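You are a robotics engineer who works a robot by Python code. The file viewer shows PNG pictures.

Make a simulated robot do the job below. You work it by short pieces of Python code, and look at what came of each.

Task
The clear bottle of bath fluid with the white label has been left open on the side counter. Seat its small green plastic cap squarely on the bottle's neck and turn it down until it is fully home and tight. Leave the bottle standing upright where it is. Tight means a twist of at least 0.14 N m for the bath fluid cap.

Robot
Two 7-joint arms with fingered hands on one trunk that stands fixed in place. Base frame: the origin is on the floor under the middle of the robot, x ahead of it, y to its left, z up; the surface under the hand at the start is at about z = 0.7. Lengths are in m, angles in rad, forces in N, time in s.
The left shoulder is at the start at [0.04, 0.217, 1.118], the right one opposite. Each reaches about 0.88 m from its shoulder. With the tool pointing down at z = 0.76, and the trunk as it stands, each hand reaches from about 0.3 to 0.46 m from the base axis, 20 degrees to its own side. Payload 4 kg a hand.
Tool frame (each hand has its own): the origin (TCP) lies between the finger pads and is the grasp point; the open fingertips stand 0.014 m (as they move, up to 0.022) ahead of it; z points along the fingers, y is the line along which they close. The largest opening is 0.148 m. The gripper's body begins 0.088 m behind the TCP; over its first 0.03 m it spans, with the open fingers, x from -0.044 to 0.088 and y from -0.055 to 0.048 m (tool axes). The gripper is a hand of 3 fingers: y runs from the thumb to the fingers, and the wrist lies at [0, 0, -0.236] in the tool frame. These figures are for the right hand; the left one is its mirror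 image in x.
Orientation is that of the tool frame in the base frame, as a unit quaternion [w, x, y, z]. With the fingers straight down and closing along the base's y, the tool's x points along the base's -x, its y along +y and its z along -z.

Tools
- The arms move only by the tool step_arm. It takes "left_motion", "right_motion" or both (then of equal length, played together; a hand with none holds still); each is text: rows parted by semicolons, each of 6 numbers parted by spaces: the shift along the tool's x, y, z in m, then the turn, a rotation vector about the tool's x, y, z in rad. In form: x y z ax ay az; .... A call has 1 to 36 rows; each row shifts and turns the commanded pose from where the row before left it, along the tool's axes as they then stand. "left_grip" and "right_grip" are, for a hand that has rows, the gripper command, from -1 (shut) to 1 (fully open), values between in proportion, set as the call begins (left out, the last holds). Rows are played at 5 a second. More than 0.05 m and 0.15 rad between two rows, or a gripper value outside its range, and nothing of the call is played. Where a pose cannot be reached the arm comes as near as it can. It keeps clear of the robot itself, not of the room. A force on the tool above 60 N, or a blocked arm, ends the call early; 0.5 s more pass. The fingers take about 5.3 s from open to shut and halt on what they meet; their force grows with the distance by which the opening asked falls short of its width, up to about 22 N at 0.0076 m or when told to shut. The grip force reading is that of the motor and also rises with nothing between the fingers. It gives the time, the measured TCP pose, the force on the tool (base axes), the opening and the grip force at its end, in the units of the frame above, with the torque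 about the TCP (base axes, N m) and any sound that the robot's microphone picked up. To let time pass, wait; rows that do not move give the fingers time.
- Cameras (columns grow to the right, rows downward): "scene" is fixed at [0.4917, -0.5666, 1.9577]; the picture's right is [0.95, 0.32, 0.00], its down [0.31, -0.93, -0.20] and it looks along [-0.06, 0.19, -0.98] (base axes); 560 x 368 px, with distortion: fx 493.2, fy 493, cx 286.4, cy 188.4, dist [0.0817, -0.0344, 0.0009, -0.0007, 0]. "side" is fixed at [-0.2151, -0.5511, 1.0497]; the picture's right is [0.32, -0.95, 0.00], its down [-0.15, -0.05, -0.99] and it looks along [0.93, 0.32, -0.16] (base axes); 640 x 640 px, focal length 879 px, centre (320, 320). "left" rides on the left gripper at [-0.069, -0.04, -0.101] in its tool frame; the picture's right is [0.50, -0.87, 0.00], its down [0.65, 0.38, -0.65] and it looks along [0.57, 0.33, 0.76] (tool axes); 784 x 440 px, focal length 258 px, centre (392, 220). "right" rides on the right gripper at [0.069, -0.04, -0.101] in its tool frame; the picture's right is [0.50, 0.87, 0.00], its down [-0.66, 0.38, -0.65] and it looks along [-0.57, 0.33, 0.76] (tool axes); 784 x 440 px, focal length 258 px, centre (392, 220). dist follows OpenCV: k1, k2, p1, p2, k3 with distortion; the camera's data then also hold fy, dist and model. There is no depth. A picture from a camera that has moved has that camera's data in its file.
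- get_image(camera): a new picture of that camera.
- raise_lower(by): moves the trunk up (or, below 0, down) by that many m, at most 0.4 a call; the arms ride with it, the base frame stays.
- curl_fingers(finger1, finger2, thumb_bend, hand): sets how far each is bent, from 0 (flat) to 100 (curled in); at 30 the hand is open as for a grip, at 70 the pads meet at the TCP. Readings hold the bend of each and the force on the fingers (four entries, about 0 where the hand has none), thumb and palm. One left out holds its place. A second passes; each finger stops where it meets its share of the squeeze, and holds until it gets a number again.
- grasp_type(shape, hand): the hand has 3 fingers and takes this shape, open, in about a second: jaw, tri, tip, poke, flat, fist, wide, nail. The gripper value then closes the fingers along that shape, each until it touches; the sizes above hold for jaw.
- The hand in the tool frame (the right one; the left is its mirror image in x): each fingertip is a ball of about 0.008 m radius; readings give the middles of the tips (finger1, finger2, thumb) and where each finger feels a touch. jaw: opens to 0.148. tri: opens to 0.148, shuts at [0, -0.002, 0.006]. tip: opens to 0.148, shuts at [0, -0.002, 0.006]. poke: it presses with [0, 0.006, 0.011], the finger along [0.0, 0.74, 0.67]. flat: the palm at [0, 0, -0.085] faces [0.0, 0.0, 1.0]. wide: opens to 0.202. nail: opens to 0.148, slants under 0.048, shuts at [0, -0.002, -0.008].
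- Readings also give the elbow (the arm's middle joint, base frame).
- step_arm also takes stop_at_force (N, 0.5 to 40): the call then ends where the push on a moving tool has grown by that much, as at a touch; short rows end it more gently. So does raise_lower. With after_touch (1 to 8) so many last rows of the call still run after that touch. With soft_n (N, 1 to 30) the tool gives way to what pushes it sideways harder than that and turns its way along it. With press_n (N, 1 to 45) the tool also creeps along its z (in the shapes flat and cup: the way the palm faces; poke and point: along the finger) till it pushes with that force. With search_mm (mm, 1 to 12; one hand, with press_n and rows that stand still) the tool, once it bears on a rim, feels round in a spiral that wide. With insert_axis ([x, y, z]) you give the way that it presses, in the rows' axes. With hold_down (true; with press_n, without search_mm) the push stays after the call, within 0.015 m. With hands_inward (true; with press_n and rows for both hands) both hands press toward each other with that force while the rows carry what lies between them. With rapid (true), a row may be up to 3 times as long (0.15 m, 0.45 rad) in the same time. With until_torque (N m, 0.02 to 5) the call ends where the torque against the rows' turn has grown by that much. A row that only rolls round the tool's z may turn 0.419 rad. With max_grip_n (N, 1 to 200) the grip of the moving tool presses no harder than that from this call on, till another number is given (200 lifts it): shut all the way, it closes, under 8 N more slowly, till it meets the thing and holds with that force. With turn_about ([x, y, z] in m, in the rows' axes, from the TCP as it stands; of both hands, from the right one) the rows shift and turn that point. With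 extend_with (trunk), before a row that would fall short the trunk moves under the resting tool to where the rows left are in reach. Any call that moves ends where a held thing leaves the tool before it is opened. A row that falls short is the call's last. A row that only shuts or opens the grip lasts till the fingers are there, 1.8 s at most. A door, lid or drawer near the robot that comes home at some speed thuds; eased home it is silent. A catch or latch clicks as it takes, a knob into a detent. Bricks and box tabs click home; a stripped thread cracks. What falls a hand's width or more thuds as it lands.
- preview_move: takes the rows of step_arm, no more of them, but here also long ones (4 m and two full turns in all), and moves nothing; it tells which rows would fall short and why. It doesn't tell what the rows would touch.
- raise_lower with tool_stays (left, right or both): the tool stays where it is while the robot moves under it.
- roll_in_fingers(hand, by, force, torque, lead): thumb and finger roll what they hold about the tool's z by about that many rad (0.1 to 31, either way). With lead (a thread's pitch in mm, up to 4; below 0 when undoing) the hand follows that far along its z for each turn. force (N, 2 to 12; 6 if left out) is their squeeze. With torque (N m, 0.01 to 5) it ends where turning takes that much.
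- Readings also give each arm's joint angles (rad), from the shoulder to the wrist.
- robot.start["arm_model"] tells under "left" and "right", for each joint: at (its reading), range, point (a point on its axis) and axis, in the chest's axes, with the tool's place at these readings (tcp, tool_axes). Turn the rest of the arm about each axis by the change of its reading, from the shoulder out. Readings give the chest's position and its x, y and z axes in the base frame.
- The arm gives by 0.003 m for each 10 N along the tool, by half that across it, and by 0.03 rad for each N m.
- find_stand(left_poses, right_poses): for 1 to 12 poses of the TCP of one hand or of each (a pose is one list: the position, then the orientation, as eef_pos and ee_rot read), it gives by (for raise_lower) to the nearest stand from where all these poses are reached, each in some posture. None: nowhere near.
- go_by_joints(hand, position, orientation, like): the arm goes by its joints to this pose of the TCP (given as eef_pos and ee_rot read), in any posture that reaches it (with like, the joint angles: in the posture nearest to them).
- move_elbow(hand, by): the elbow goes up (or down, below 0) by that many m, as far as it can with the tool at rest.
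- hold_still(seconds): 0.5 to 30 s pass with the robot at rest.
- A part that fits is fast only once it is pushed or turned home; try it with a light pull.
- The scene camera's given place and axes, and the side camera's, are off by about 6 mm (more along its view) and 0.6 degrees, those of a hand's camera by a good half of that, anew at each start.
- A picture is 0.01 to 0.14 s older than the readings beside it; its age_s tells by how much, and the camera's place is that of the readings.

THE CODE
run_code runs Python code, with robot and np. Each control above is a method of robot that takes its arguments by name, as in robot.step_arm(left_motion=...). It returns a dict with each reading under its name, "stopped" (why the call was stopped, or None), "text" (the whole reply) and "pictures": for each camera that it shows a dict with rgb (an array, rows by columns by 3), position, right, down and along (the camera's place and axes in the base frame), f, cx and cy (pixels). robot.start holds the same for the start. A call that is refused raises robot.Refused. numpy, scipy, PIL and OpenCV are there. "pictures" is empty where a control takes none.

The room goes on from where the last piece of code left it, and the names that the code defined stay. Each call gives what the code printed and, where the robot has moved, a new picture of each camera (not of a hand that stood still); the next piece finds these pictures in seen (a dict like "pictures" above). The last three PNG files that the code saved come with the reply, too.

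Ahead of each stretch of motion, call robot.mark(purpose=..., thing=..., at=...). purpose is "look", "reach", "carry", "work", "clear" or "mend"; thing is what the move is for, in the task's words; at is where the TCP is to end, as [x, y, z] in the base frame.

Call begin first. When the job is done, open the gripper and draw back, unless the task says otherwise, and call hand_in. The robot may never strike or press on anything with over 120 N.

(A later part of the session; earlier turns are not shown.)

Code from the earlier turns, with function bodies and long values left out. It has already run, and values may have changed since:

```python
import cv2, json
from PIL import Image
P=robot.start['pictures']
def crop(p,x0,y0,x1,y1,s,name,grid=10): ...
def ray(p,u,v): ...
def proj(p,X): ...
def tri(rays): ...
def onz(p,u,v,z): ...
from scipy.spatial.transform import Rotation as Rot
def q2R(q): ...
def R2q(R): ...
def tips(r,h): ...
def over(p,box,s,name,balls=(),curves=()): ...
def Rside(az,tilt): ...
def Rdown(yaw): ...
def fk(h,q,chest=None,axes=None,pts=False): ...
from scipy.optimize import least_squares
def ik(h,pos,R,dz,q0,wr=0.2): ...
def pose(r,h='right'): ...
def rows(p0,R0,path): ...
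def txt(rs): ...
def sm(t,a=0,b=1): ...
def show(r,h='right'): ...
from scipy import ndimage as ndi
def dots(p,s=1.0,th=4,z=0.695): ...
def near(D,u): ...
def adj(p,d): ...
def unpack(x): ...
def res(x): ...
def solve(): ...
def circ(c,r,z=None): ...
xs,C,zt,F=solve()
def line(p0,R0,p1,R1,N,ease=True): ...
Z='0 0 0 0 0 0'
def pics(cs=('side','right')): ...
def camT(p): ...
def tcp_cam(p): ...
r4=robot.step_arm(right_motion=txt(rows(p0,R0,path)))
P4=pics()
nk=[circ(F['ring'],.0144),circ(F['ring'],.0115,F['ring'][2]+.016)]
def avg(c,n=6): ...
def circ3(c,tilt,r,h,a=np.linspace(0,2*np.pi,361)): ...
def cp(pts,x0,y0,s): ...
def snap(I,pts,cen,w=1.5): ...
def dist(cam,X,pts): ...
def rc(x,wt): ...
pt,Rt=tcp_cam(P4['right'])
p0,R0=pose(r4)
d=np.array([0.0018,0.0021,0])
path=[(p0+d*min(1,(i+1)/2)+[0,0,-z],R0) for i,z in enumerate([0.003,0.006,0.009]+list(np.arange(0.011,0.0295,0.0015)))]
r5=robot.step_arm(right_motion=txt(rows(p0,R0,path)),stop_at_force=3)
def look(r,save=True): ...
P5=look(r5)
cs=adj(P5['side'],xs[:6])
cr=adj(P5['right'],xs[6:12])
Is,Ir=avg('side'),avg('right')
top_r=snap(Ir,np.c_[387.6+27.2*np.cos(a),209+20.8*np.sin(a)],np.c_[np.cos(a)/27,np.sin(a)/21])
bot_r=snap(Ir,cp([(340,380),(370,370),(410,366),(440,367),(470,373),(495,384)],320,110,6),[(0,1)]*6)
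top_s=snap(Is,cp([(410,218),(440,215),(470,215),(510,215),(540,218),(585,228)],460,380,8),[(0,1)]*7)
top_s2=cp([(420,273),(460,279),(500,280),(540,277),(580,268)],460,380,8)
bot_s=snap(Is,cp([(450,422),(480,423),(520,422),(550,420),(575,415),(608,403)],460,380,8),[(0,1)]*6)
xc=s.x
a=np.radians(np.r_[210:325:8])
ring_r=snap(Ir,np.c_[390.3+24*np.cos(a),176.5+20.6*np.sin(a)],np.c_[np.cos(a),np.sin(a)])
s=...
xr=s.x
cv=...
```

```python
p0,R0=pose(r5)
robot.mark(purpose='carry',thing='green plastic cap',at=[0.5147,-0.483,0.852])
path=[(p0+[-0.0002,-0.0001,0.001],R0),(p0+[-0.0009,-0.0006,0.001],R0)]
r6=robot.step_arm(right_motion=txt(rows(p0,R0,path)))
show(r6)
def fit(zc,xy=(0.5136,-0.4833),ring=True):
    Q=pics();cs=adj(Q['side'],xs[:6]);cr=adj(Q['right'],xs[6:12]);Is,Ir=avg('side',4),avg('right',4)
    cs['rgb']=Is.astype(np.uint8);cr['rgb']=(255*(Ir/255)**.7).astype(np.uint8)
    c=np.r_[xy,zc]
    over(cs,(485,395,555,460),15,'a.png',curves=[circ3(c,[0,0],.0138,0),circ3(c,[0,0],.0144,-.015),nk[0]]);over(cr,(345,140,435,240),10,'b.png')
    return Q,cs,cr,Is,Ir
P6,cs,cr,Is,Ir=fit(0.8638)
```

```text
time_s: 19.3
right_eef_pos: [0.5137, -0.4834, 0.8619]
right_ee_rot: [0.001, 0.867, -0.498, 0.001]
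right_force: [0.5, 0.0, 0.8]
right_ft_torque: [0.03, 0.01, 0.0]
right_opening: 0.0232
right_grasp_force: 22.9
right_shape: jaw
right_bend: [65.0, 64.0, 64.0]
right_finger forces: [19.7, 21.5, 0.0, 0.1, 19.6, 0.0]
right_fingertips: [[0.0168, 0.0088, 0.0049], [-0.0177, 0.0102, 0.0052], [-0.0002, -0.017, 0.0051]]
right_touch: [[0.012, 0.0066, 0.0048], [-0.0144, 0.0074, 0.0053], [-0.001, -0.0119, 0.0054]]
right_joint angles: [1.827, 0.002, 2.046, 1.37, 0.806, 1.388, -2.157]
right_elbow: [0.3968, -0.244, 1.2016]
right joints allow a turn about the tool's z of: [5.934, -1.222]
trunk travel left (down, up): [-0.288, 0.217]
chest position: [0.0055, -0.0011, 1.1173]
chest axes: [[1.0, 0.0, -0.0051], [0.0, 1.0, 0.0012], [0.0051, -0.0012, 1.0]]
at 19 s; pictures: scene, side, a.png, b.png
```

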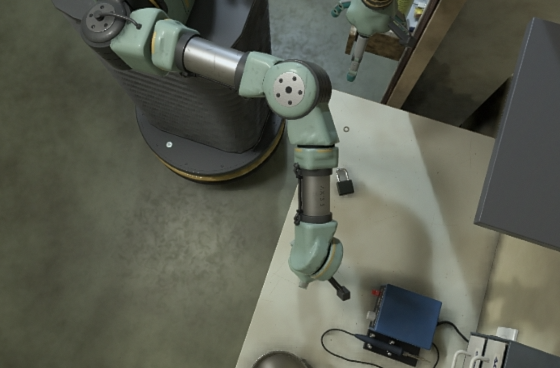

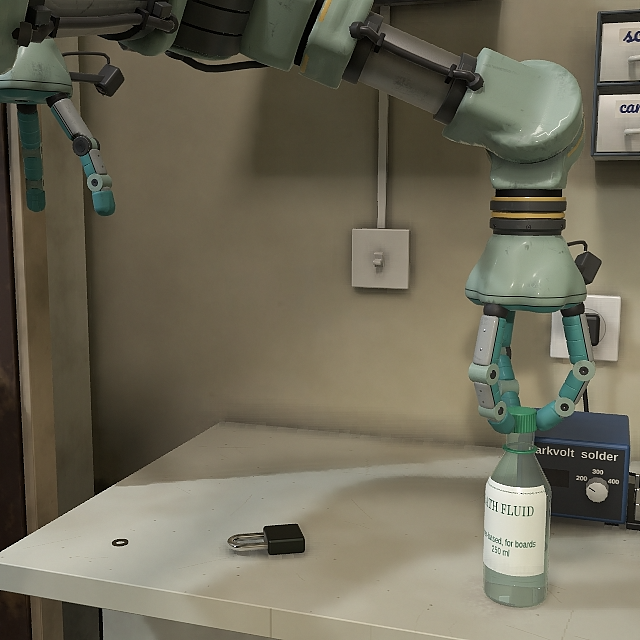

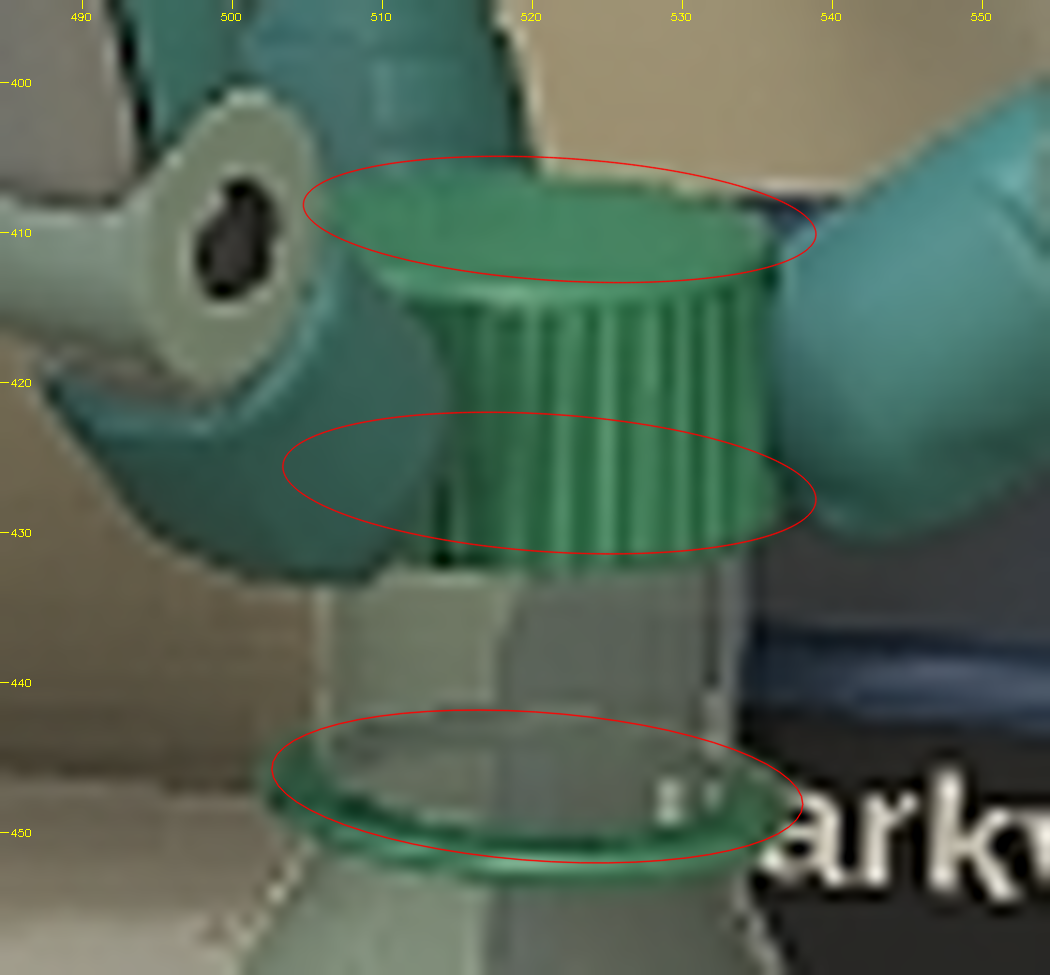

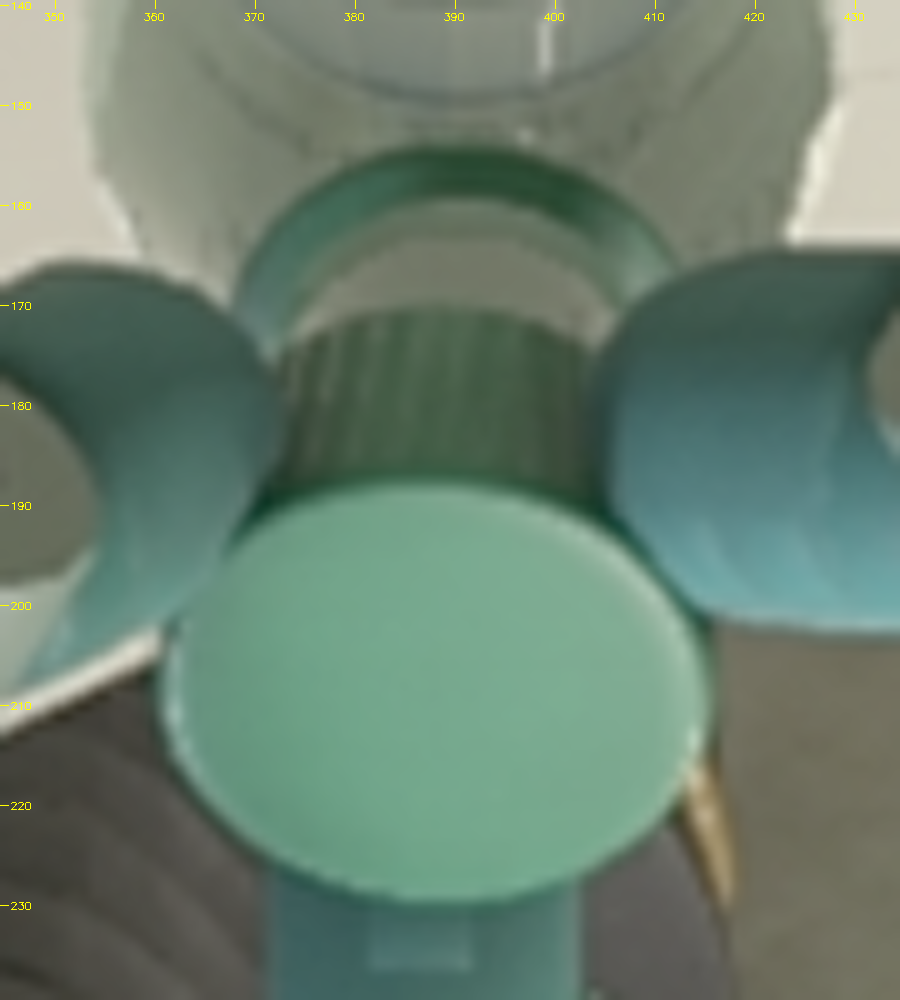

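```python
p0,R0=pose(r6)
path=[(p0+[0,-0.0003,0.0009],R0),(p0+[0,-0.0015,0.0009],R0)]
r7=robot.step_arm(right_motion=txt(rows(p0,R0,path)))
show(r7)
P7,cs,cr,Is,Ir=fit(0.8638)
```

```text
time_s: 20.3
right_eef_pos: [0.5143, -0.4853, 0.8635]
right_ee_rot: [0.001, 0.867, -0.498, 0.001]
right_force: [0.4, -0.1, -0.3]
right_ft_torque: [-0.02, -0.01, 0.02]
right_opening: 0.0233
right_grasp_force: 22.4
right_shape: jaw
right_bend: [65.0, 64.0, 64.0]
right_finger forces: [19.6, 21.7, 0.0, 0.0, 19.6, 0.0]
right_fingertips: [[0.0168, 0.0088, 0.0049], [-0.0177, 0.0102, 0.0052], [-0.0002, -0.017, 0.0051]]
right_touch: [[0.0121, 0.007, 0.0048], [-0.0142, 0.0079, 0.0049], [-0.0002, -0.0121, 0.0042]]
right_joint angles: [1.831, 0.007, 2.044, 1.368, 0.803, 1.389, -2.161]
right_elbow: [0.3955, -0.2458, 1.1973]
right joints allow a turn about the tool's z of: [5.934, -1.222]
trunk travel left (down, up): [-0.288, 0.217]
chest position: [0.0055, -0.0012, 1.1173]
chest axes: [[1.0, 0.0, -0.0051], [0.0, 1.0, 0.0013], [0.0051, -0.0013, 1.0]]
at 20 s; pictures: scene, side, a.png, b.png
```

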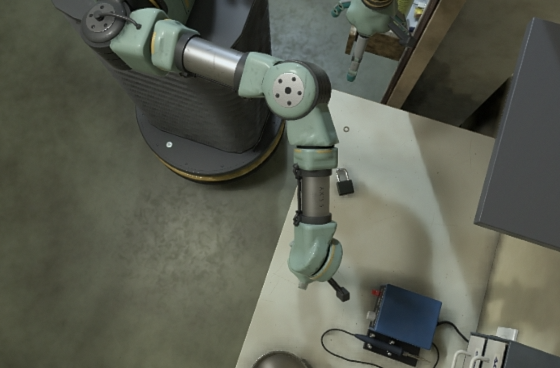

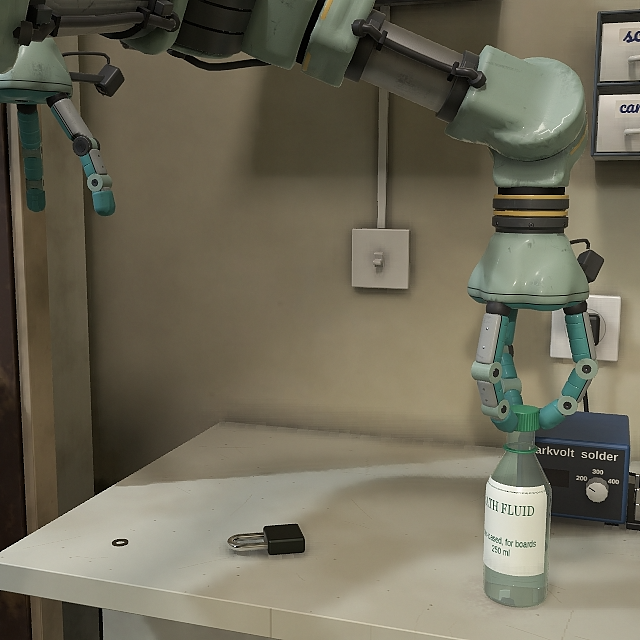

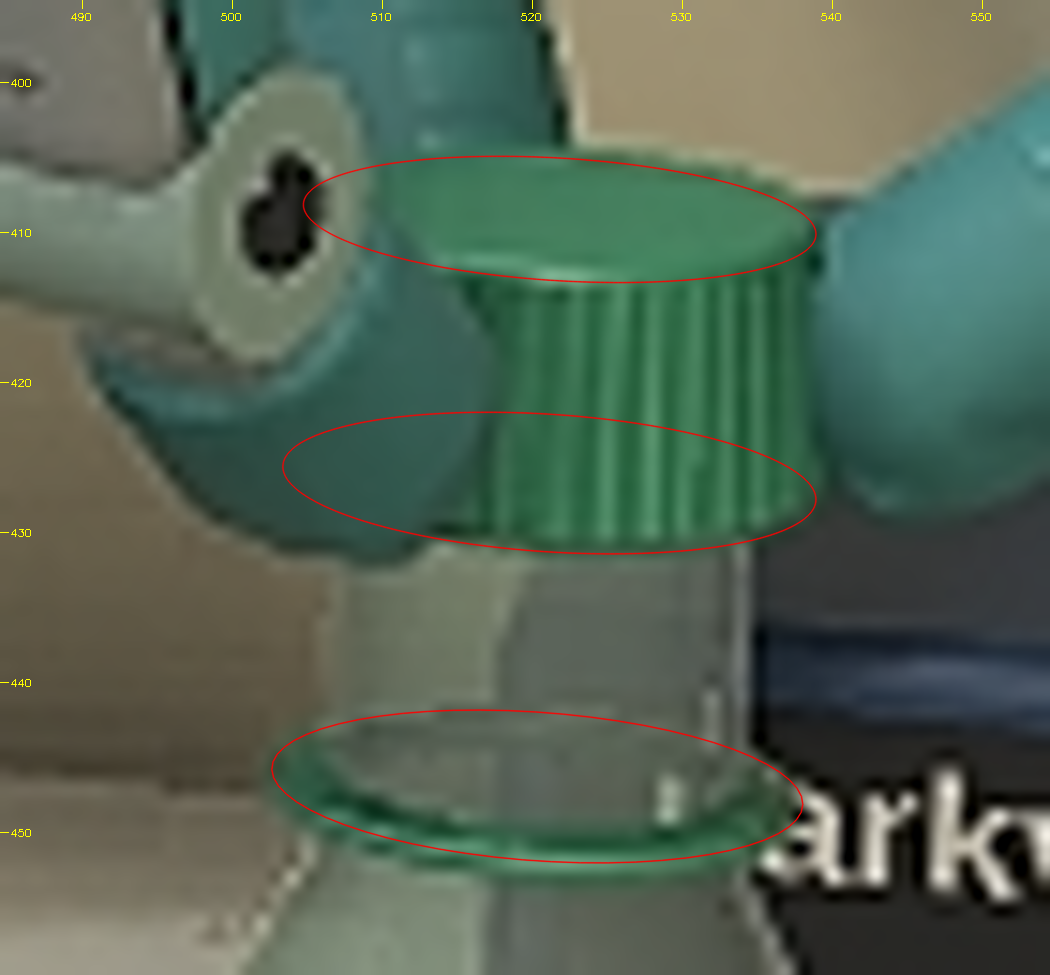

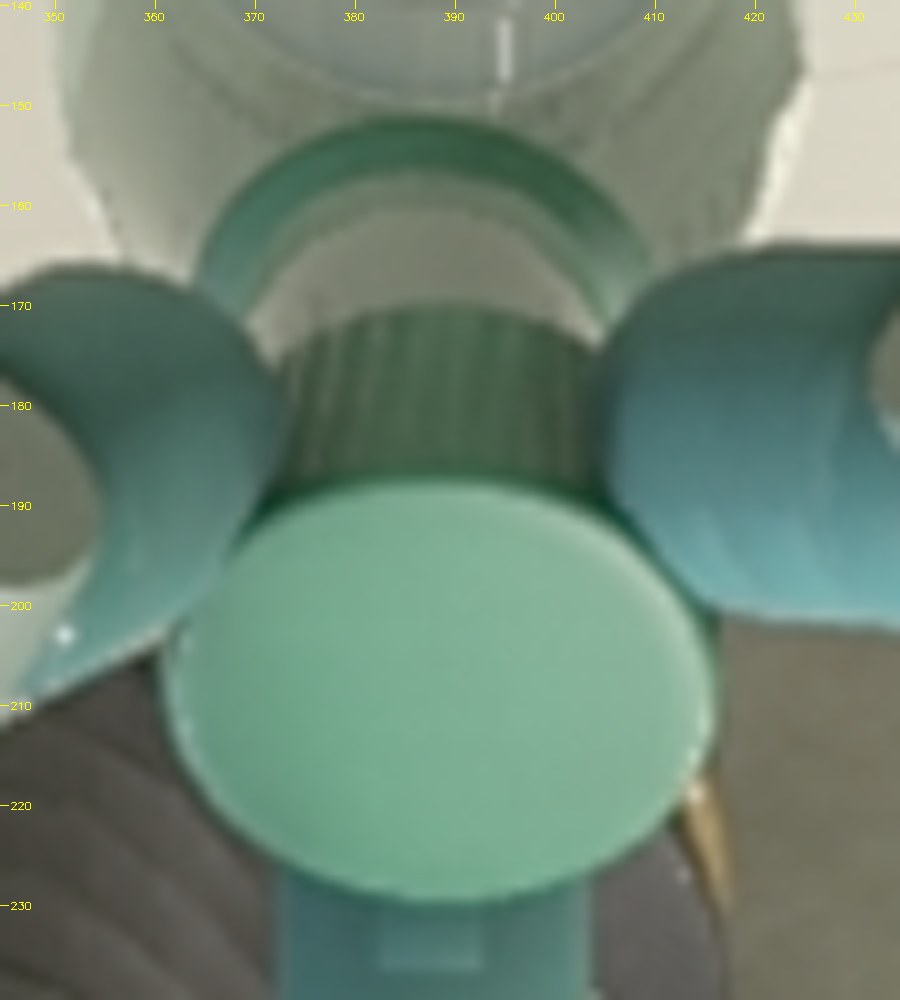

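```python
RC=np.r_[F['ring'][:2],F['ring'][2]-.0008]
def edgepts(cam,I,X,sel,w=1.5):
    u=proj(cam,X)[:-1];t=np.roll(u,-1,0)-np.roll(u,1,0);n=np.c_[t[:,1],-t[:,0]]
    k=[i for i in range(0,360,6) if sel(u[i]-u.mean(0))]
    return snap(I,u[k],n[k],w)
def joint(Q,Is,Ir,x0,its=3,usering=True,draw=True):
    cs=adj(Q['side'],xs[:6]);cr0=adj(Q['right'],xs[6:12]);x=np.array(x0,float)
    def parts(x):
        cr=dict(cr0);cr['position']=cr0['position']+x[5:8]
        return cr,circ3(x[:3],x[3:5],x[8],0),circ3(x[:3],x[3:5],.0144,-x[9]),circ3(RC,[0,0],.0144,0)
    for it in range(its):
        cr,T,Bm,G=parts(x);w=2 if it==0 else 1.2
        e=[edgepts(cr,Ir,T,lambda d:abs(d[1])>9,w),edgepts(cr,Ir,Bm,lambda d:d[1]<0 and abs(d[0])<13,w),edgepts(cr,Ir,G,lambda d:d[1]<0 and abs(d[0])<20,w),
           edgepts(cs,Is,T,lambda d:d[1]<0 and -8<d[0]<14,w),edgepts(cs,Is,Bm,lambda d:d[1]>0 and -6<d[0]<16,w)]
        def f(x):
            cr,T,Bm,G=parts(x)
            return np.r_[dist(cr,T,e[0]),dist(cr,Bm,e[1]),dist(cr,G,e[2])*usering,dist(cs,T,e[3]),dist(cs,Bm,e[4]),x[5:8]/.004,(x[9]-.015)/.0005]
        s=least_squares(f,x,x_scale=1e-3,loss='soft_l1',f_scale=.4);x=s.x
    cr,T,Bm,G=parts(x)
    print(x,'rms',s.fun.std(),'bottom-ring',Bm[:-1].mean(0)-RC)
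    if draw:
        cs['rgb']=Is.astype(np.uint8);cr['rgb']=(255*(Ir/255)**.7).astype(np.uint8)
        over(cs,(485,395,555,460),13,'a.png',curves=[T,Bm,G]);over(cr,(345,140,435,240),9,'b.png',curves=[T,Bm,G])
    return x
print(tcp_cam(P7['right'])[0])
def guess(Q,ringuv,capuv,zc):
    cr=adj(Q['right'],xs[6:12]);d=RC-onz(cr,*ringuv,RC[2]);c=onz(cr,*capuv,zc)+d
    return np.r_[c,0,0,d,.0138,.015]
x7=joint(P7,Is,Ir,guess(P7,(386.8,171.7),(388.7,208.7),.8642))
x5=joint(P5,P5['side']['rgb'].astype(float),P5['right']['rgb'].astype(float),guess(P5,(391,176.3),(387.6,209),.8628),draw=False)
x4=joint(P4,P4['side']['rgb'].astype(float),P4['right']['rgb'].astype(float),guess(P4,(386,163),(389.9,209),.8763),draw=False)
```

```text
[ 0.5129 -0.4841  0.8648]
[ 0.5115 -0.4837  0.8646 -0.042  -0.0185  0.0002  0.0009 -0.002   0.014
  0.0151] rms 0.28037634143108286 bottom-ring [-0.0018 -0.0011  0.0189]
[ 0.5144 -0.4816  0.8623 -0.068  -0.0054  0.0001  0.0026 -0.0006  0.014
  0.015 ] rms 0.3299419339571066 bottom-ring [0.0009 0.0006 0.0167]
[ 0.5107 -0.4847  0.8763 -0.0099 -0.0337 -0.0001  0.0008  0.0001  0.0139
  0.0151] rms 0.3224876997858135 bottom-ring [-0.0024 -0.0015  0.0306]
at 20 s; pictures: a.png, b.png
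```

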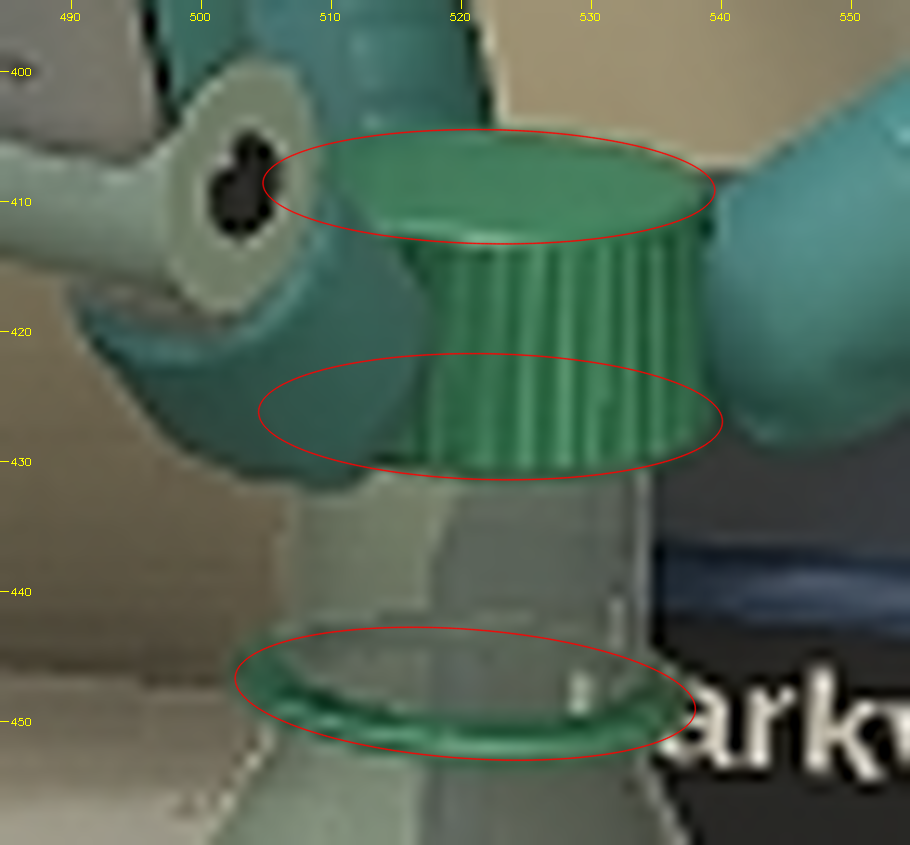

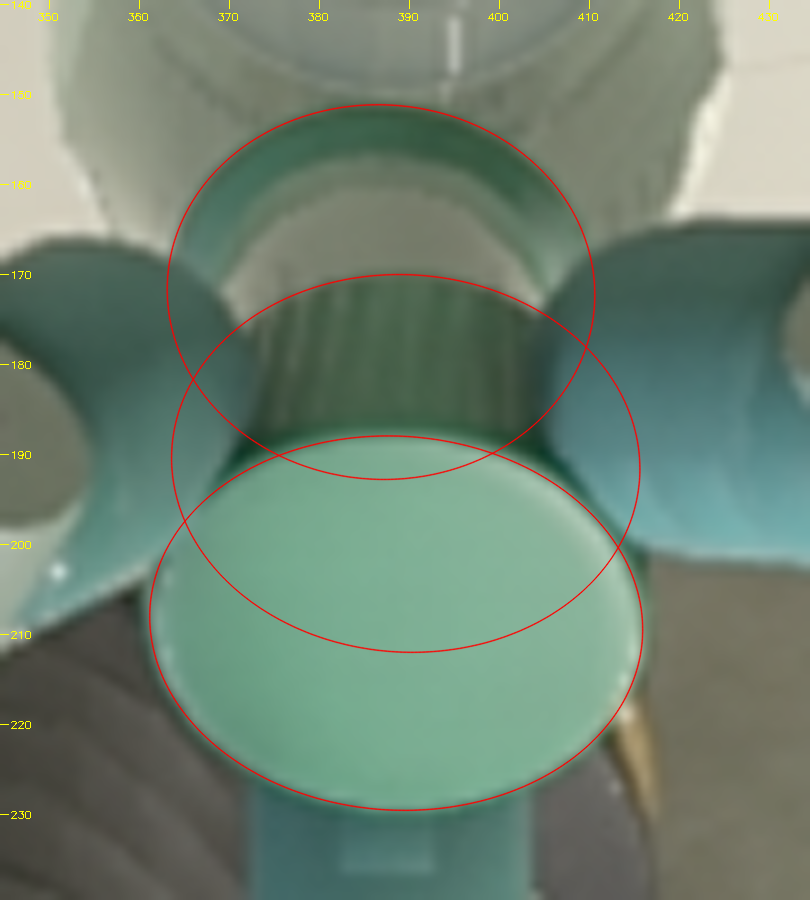

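```python
p0,R0=pose(r7)
path=[(p0+[0.0011,0.0010,-0.0005],R0),(p0+[0.0011,0.0010,-0.0014],R0)]
r8=robot.step_arm(right_motion=txt(rows(p0,R0,path)))
print(r8['right_eef_pos'],r8['right_force'],r8['right_joint angles'])
P8=pics();Is,Ir=avg('side',4),avg('right',4)
x8=joint(P8,Is,Ir,guess(P8,(389,174.5),(388.7,208.7),.8632),its=4)
```

```text
[0.5157, -0.4842, 0.8616] [0.2, 0.9, 0.6] [1.826, 0.005, 2.046, 1.365, 0.805, 1.389, -2.157]
[ 0.5125 -0.4834  0.8626 -0.0428 -0.0168 -0.0011  0.001  -0.0007  0.014
  0.0152] rms 0.3470112071952256 bottom-ring [-0.0008 -0.0007  0.0168]
at 22 s; pictures: scene, side, a.png, b.png
```

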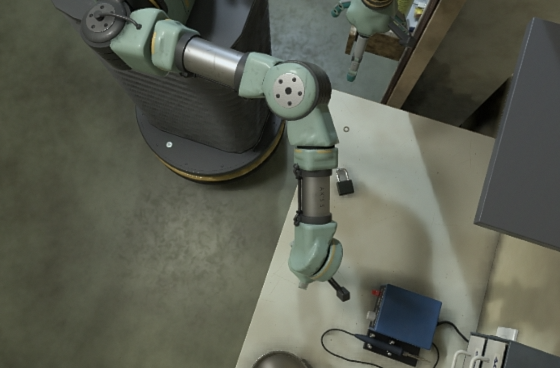

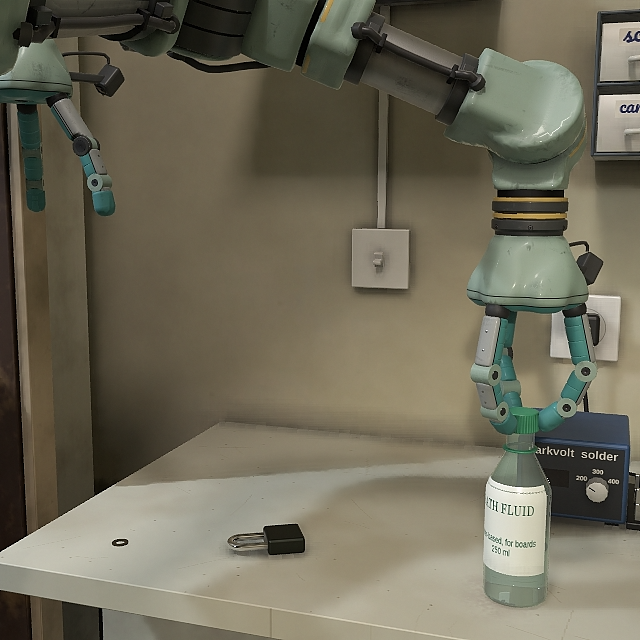

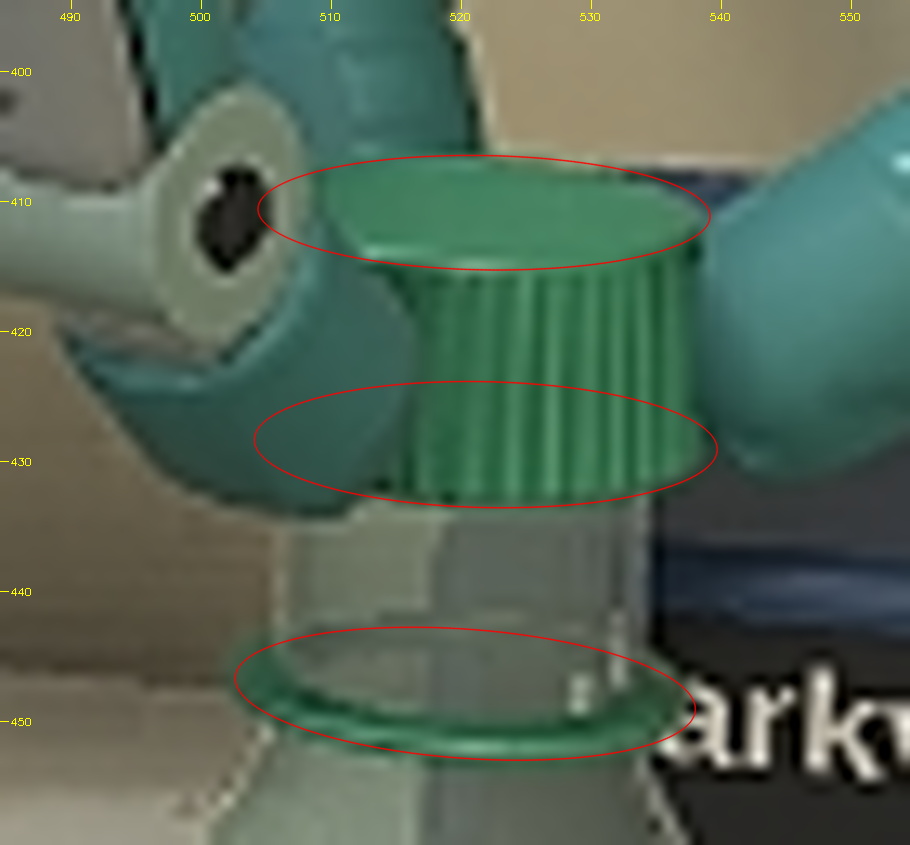

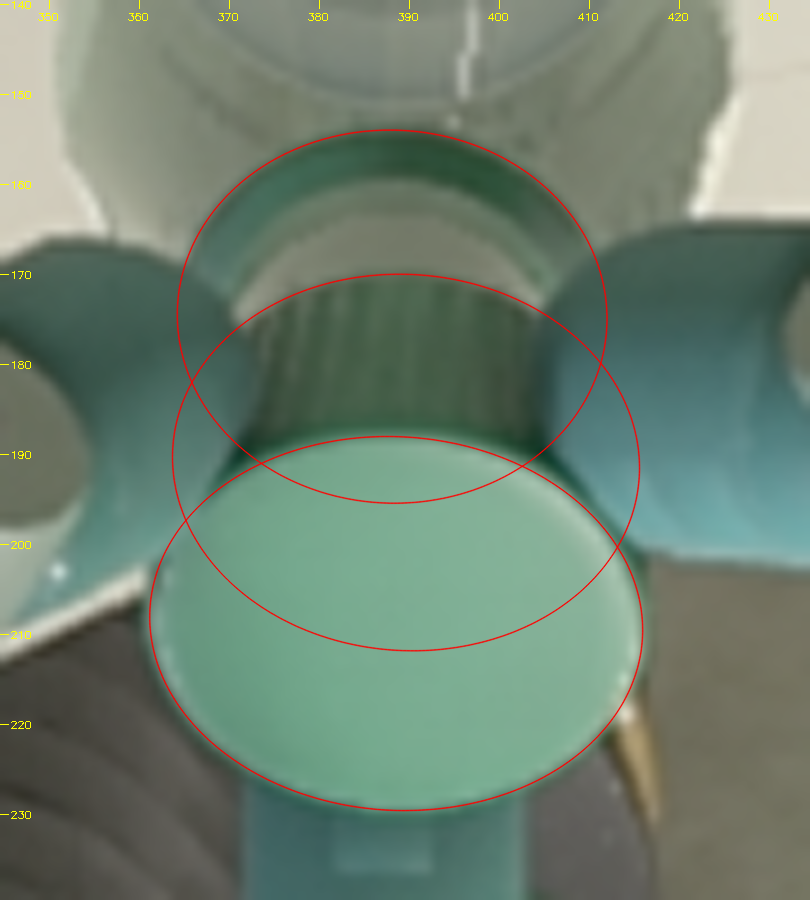

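```python
p0,R0=pose(r8)
path=[(p0+[0.0004,0.0005,-z],R0) for z in [0.0003,0.001,0.0018]+list(np.arange(0.0028,0.0155,0.001))]
r9=robot.step_arm(right_motion=txt(rows(p0,R0,path)),stop_at_force=3)
show(r9)
P9=look(r9)
```

```text
time_s: 25.0
right_eef_pos: [0.5168, -0.4839, 0.8527]
right_ee_rot: [0.0, 0.867, -0.498, 0.0]
right_force: [-0.9, 0.3, -0.2]
right_ft_torque: [0.01, 0.01, 0.0]
right_opening: 0.0236
right_grasp_force: 21.9
right_shape: jaw
right_bend: [65.0, 64.0, 64.0]
right_finger forces: [18.4, 21.9, 0.0, 0.0, 19.2, 0.0]
right_fingertips: [[0.0168, 0.0088, 0.0049], [-0.0177, 0.0102, 0.0052], [-0.0002, -0.017, 0.0051]]
right_touch: [[0.012, 0.0083, 0.0048], [-0.0139, 0.0072, 0.0048], [-0.0013, -0.0121, 0.0045]]
right_joint angles: [1.808, 0.009, 2.049, 1.353, 0.82, 1.381, -2.15]
right_elbow: [0.4019, -0.2471, 1.189]
right joints allow a turn about the tool's z of: [5.76, -1.222]
trunk travel left (down, up): [-0.288, 0.217]
chest position: [0.0055, -0.0012, 1.1173]
chest axes: [[1.0, 0.0, -0.0051], [0.0, 1.0, 0.0012], [0.0051, -0.0012, 1.0]]
stopped in row 14 (right hand): the force on the tool changed by as much as was asked; the commanded pose now lies on the row's line, as far along as the tool got
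[ 0.5167 -0.4826  0.8526]
at 25 s; pictures: scene, right, side, a.png, b.png, c.png
```

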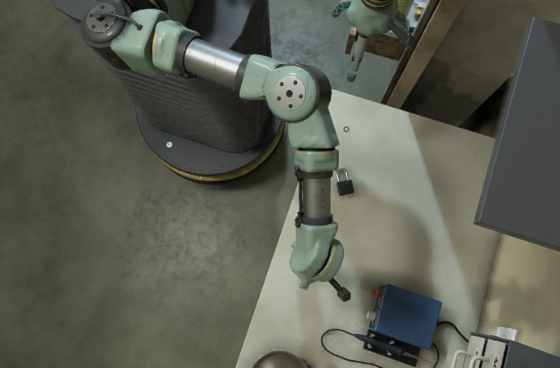

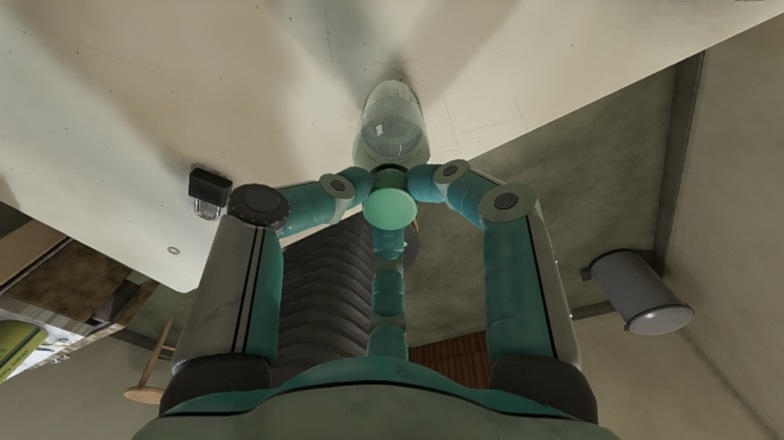

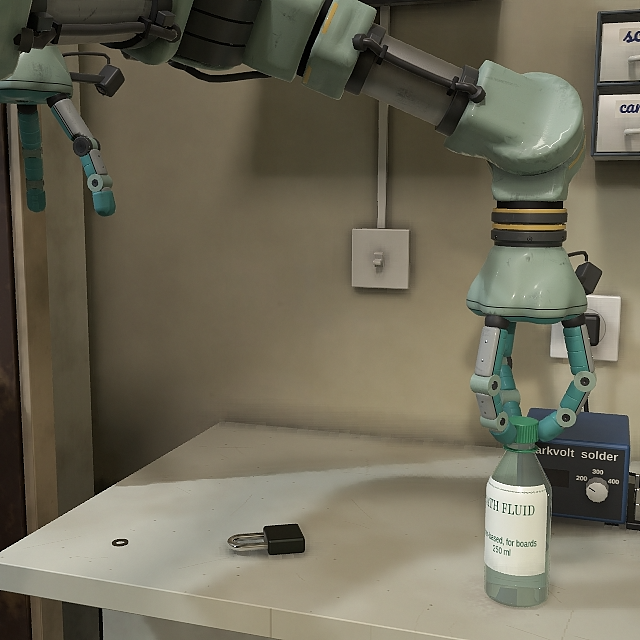

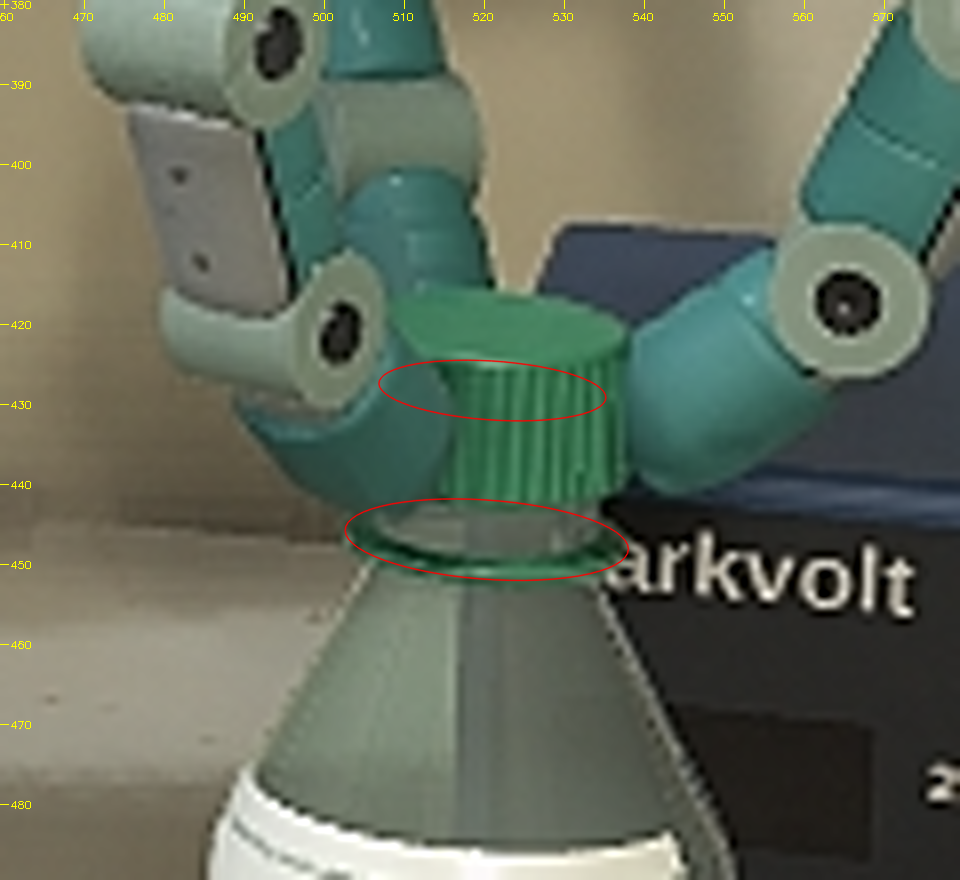

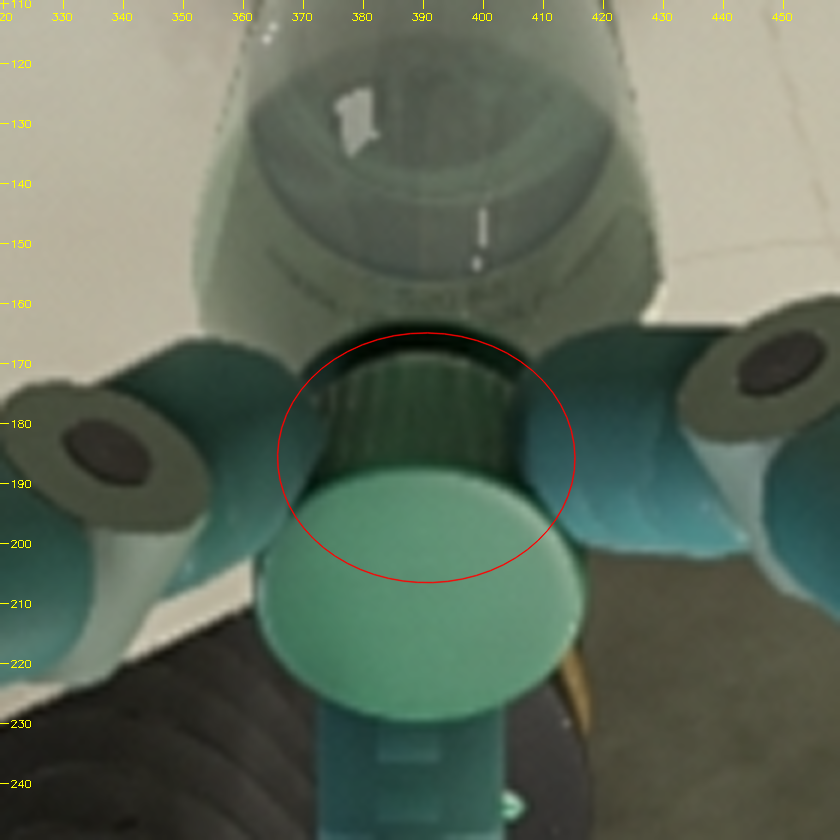

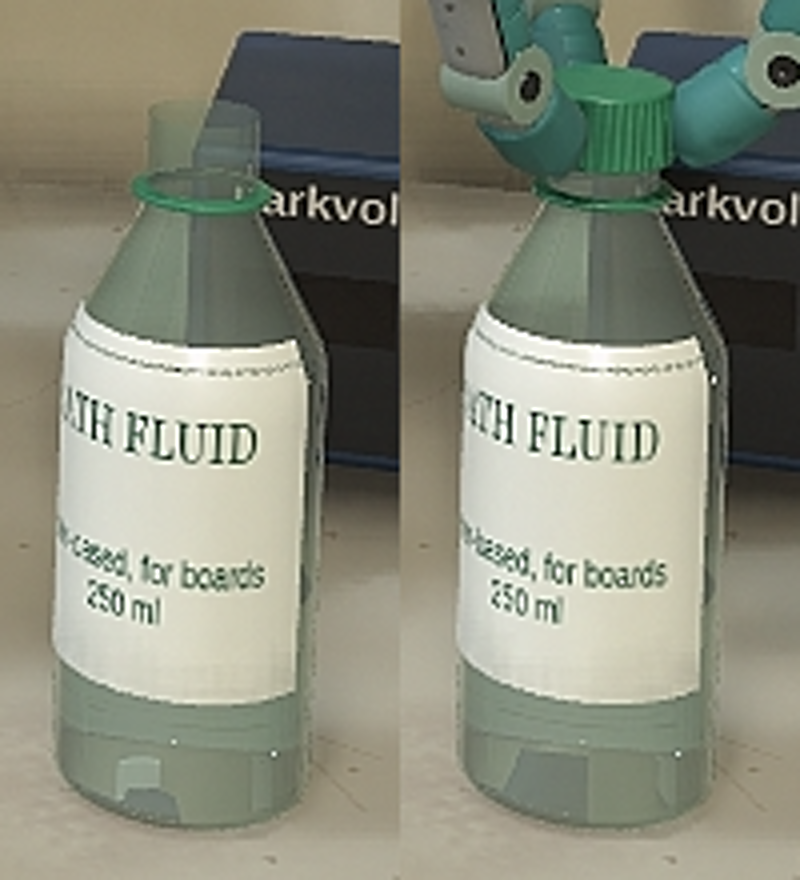

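```python
robot.mark(purpose='work',thing='green plastic cap',at=[0.515,-0.483,0.848])
ECC=[-0.0006,0.0018,0.008]
r10=robot.step_arm(right_motion='; '.join([Z]*4+['0 0 0 0 0 0.12']*4),press_n=12,turn_about=ECC,until_torque=0.12)
show(r10)
P10=look(r10)
```

```text
time_s: 27.2
right_eef_pos: [0.5166, -0.4844, 0.8507]
right_ee_rot: [0.002, 0.725, -0.689, 0.004]
right_force: [-1.5, -0.4, 11.1]
right_ft_torque: [0.01, 0.03, 0.04]
right_opening: 0.0248
right_grasp_force: 21.9
right_shape: jaw
right_bend: [64.0, 64.0, 64.0]
right_finger forces: [19.6, 23.9, 0.0, 0.0, 20.1, 0.0]
right_fingertips: [[0.0167, 0.0097, 0.0053], [-0.0161, 0.0108, 0.0051], [-0.0006, -0.0164, 0.0048]]
right_touch: [[0.0127, 0.0079, 0.0055], [-0.0137, 0.0085, 0.0045], [0.0, -0.0108, 0.0049]]
right_joint angles: [1.744, -0.017, 1.951, 1.353, 0.89, 1.468, -1.735]
right_elbow: [0.3985, -0.2402, 1.1699]
right joints allow a turn about the tool's z of: [5.411, -1.745]
trunk travel left (down, up): [-0.288, 0.217]
chest position: [0.0046, 0.0008, 1.1169]
chest axes: [[1.0, 0.0, -0.0038], [0.0, 1.0, 0.0002], [0.0038, -0.0002, 1.0]]
[ 0.5173 -0.4818  0.8514]
at 27 s; pictures: scene, right, side, a.png, b.png, c.png
```

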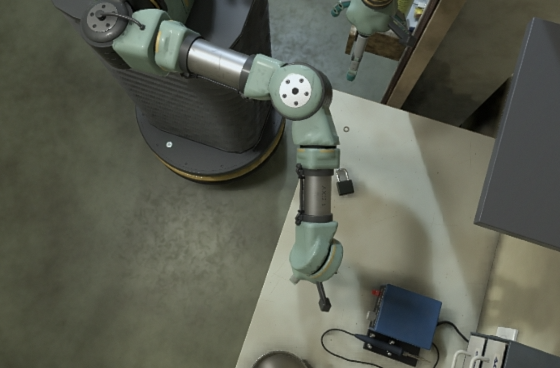

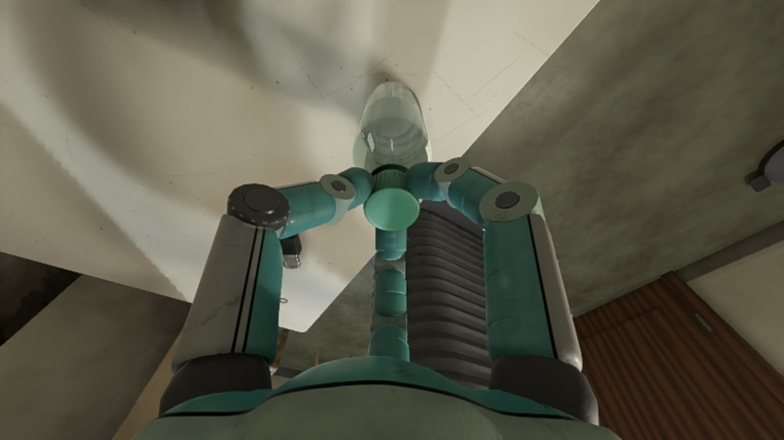

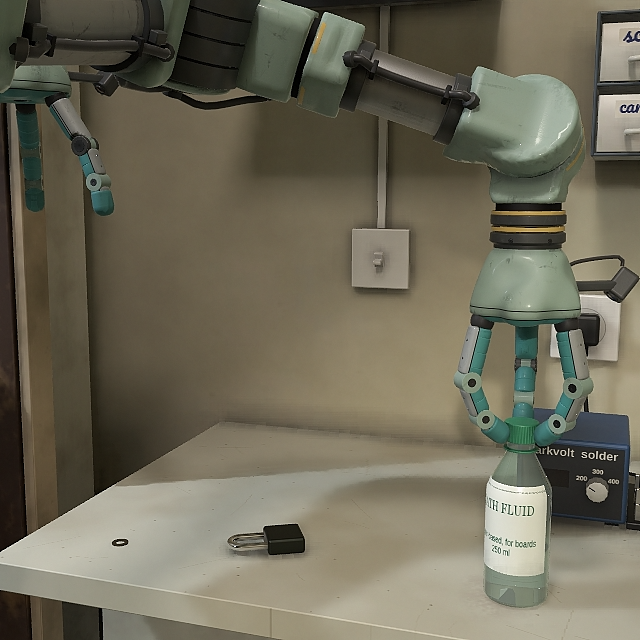

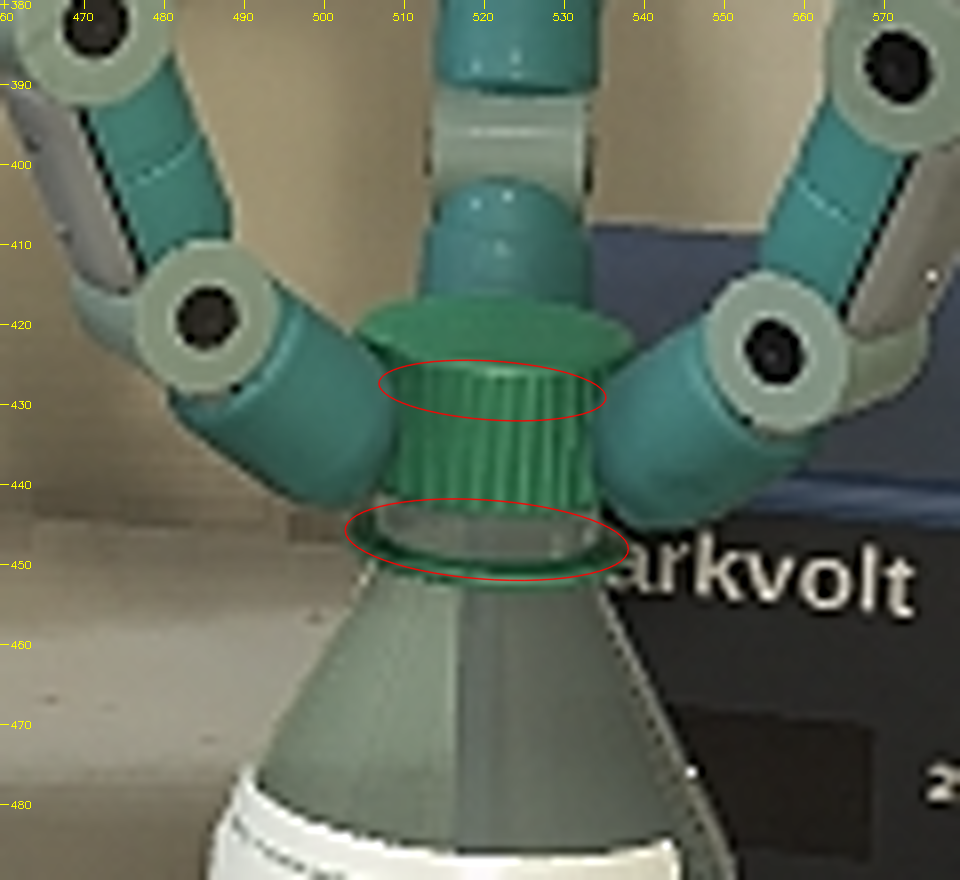

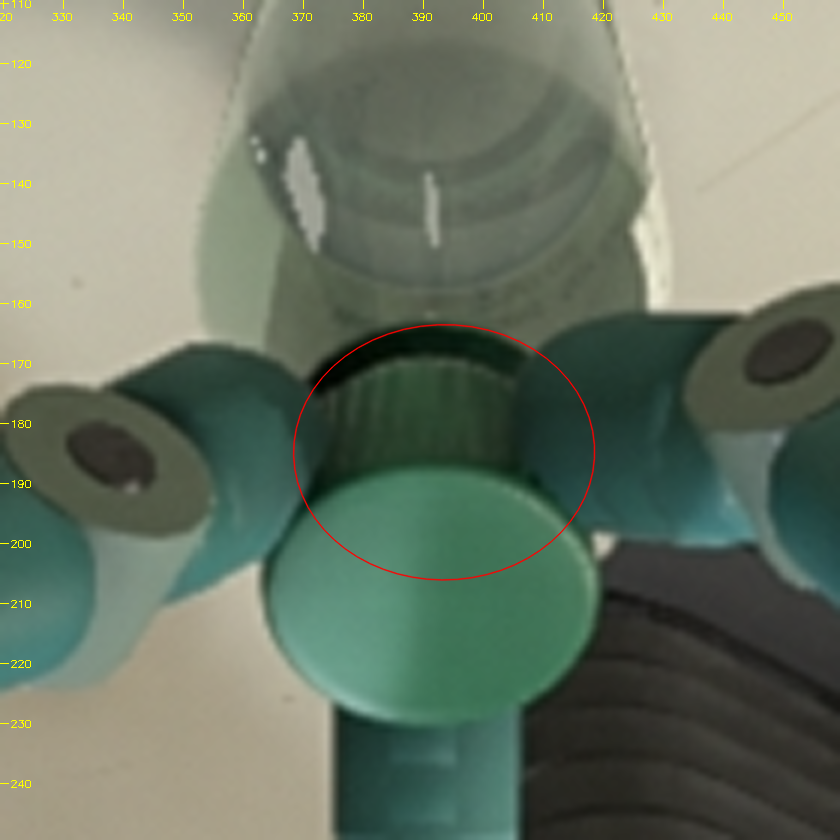

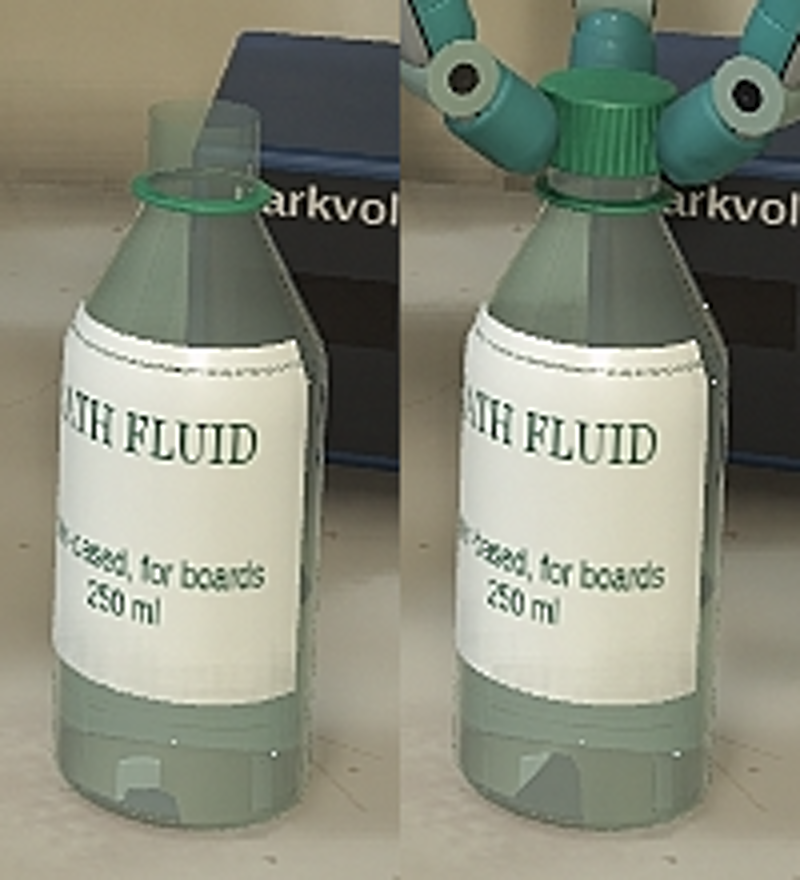

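```python
def label(Q):
    T=cv2.cvtColor(P['side']['rgb'][498:518,498:537],cv2.COLOR_RGB2GRAY);I=cv2.cvtColor(Q['side']['rgb'][492:524,478:552],cv2.COLOR_RGB2GRAY)
    up=lambda a:cv2.resize(a,None,fx=4,fy=4,interpolation=cv2.INTER_CUBIC)
    m=cv2.matchTemplate(up(I),up(T),cv2.TM_CCOEFF_NORMED);_,v,_,l=cv2.minMaxLoc(m)
    return l[0]/4-20,l[1]/4-6,round(v,2)
def brief(r): print({k[6:]:r[k] for k in r if k in('right_eef_pos','right_force','right_mean force','right_ft_torque','right_finger forces','right_joint angles','right_elbow')},r['stopped'],[l for l in r['text'].split('\n') if 'allow' in l or 'sound' in l.lower() or 'hear' in l])
p0,R0=pose(r10);dd=R0.T@[-0.0007,0,0]
r11=robot.step_arm(right_motion=txt([np.r_[dd,0,0,.145]]+[[0,0,0,0,0,.145]]*15),press_n=14,turn_about=ECC,until_torque=0.1)
brief(r11)
P11=look(r11);print(label(P11))
```

```text
{'eef_pos': [0.5117, -0.4851, 0.8486], 'force': [-1.5, 0.0, 14.1], 'ft_torque': [0.02, 0.02, 0.03], 'finger forces': [18.6, 24.9, 0.1, 0.0, 22.5, 0.1], 'joint angles': [1.477, -0.065, 1.527, 1.375, 1.056, 1.925, 0.34], 'elbow': [0.4056, -0.2243, 1.0858]} None ["right joints allow a turn about the tool's z of: [2.967, -4.014]"]
[ 0.5113 -0.4847  0.8486]
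(-3.5, -0.25, 0.81)
at 31 s; pictures: scene, right, side, a.png, b.png, c.png
```

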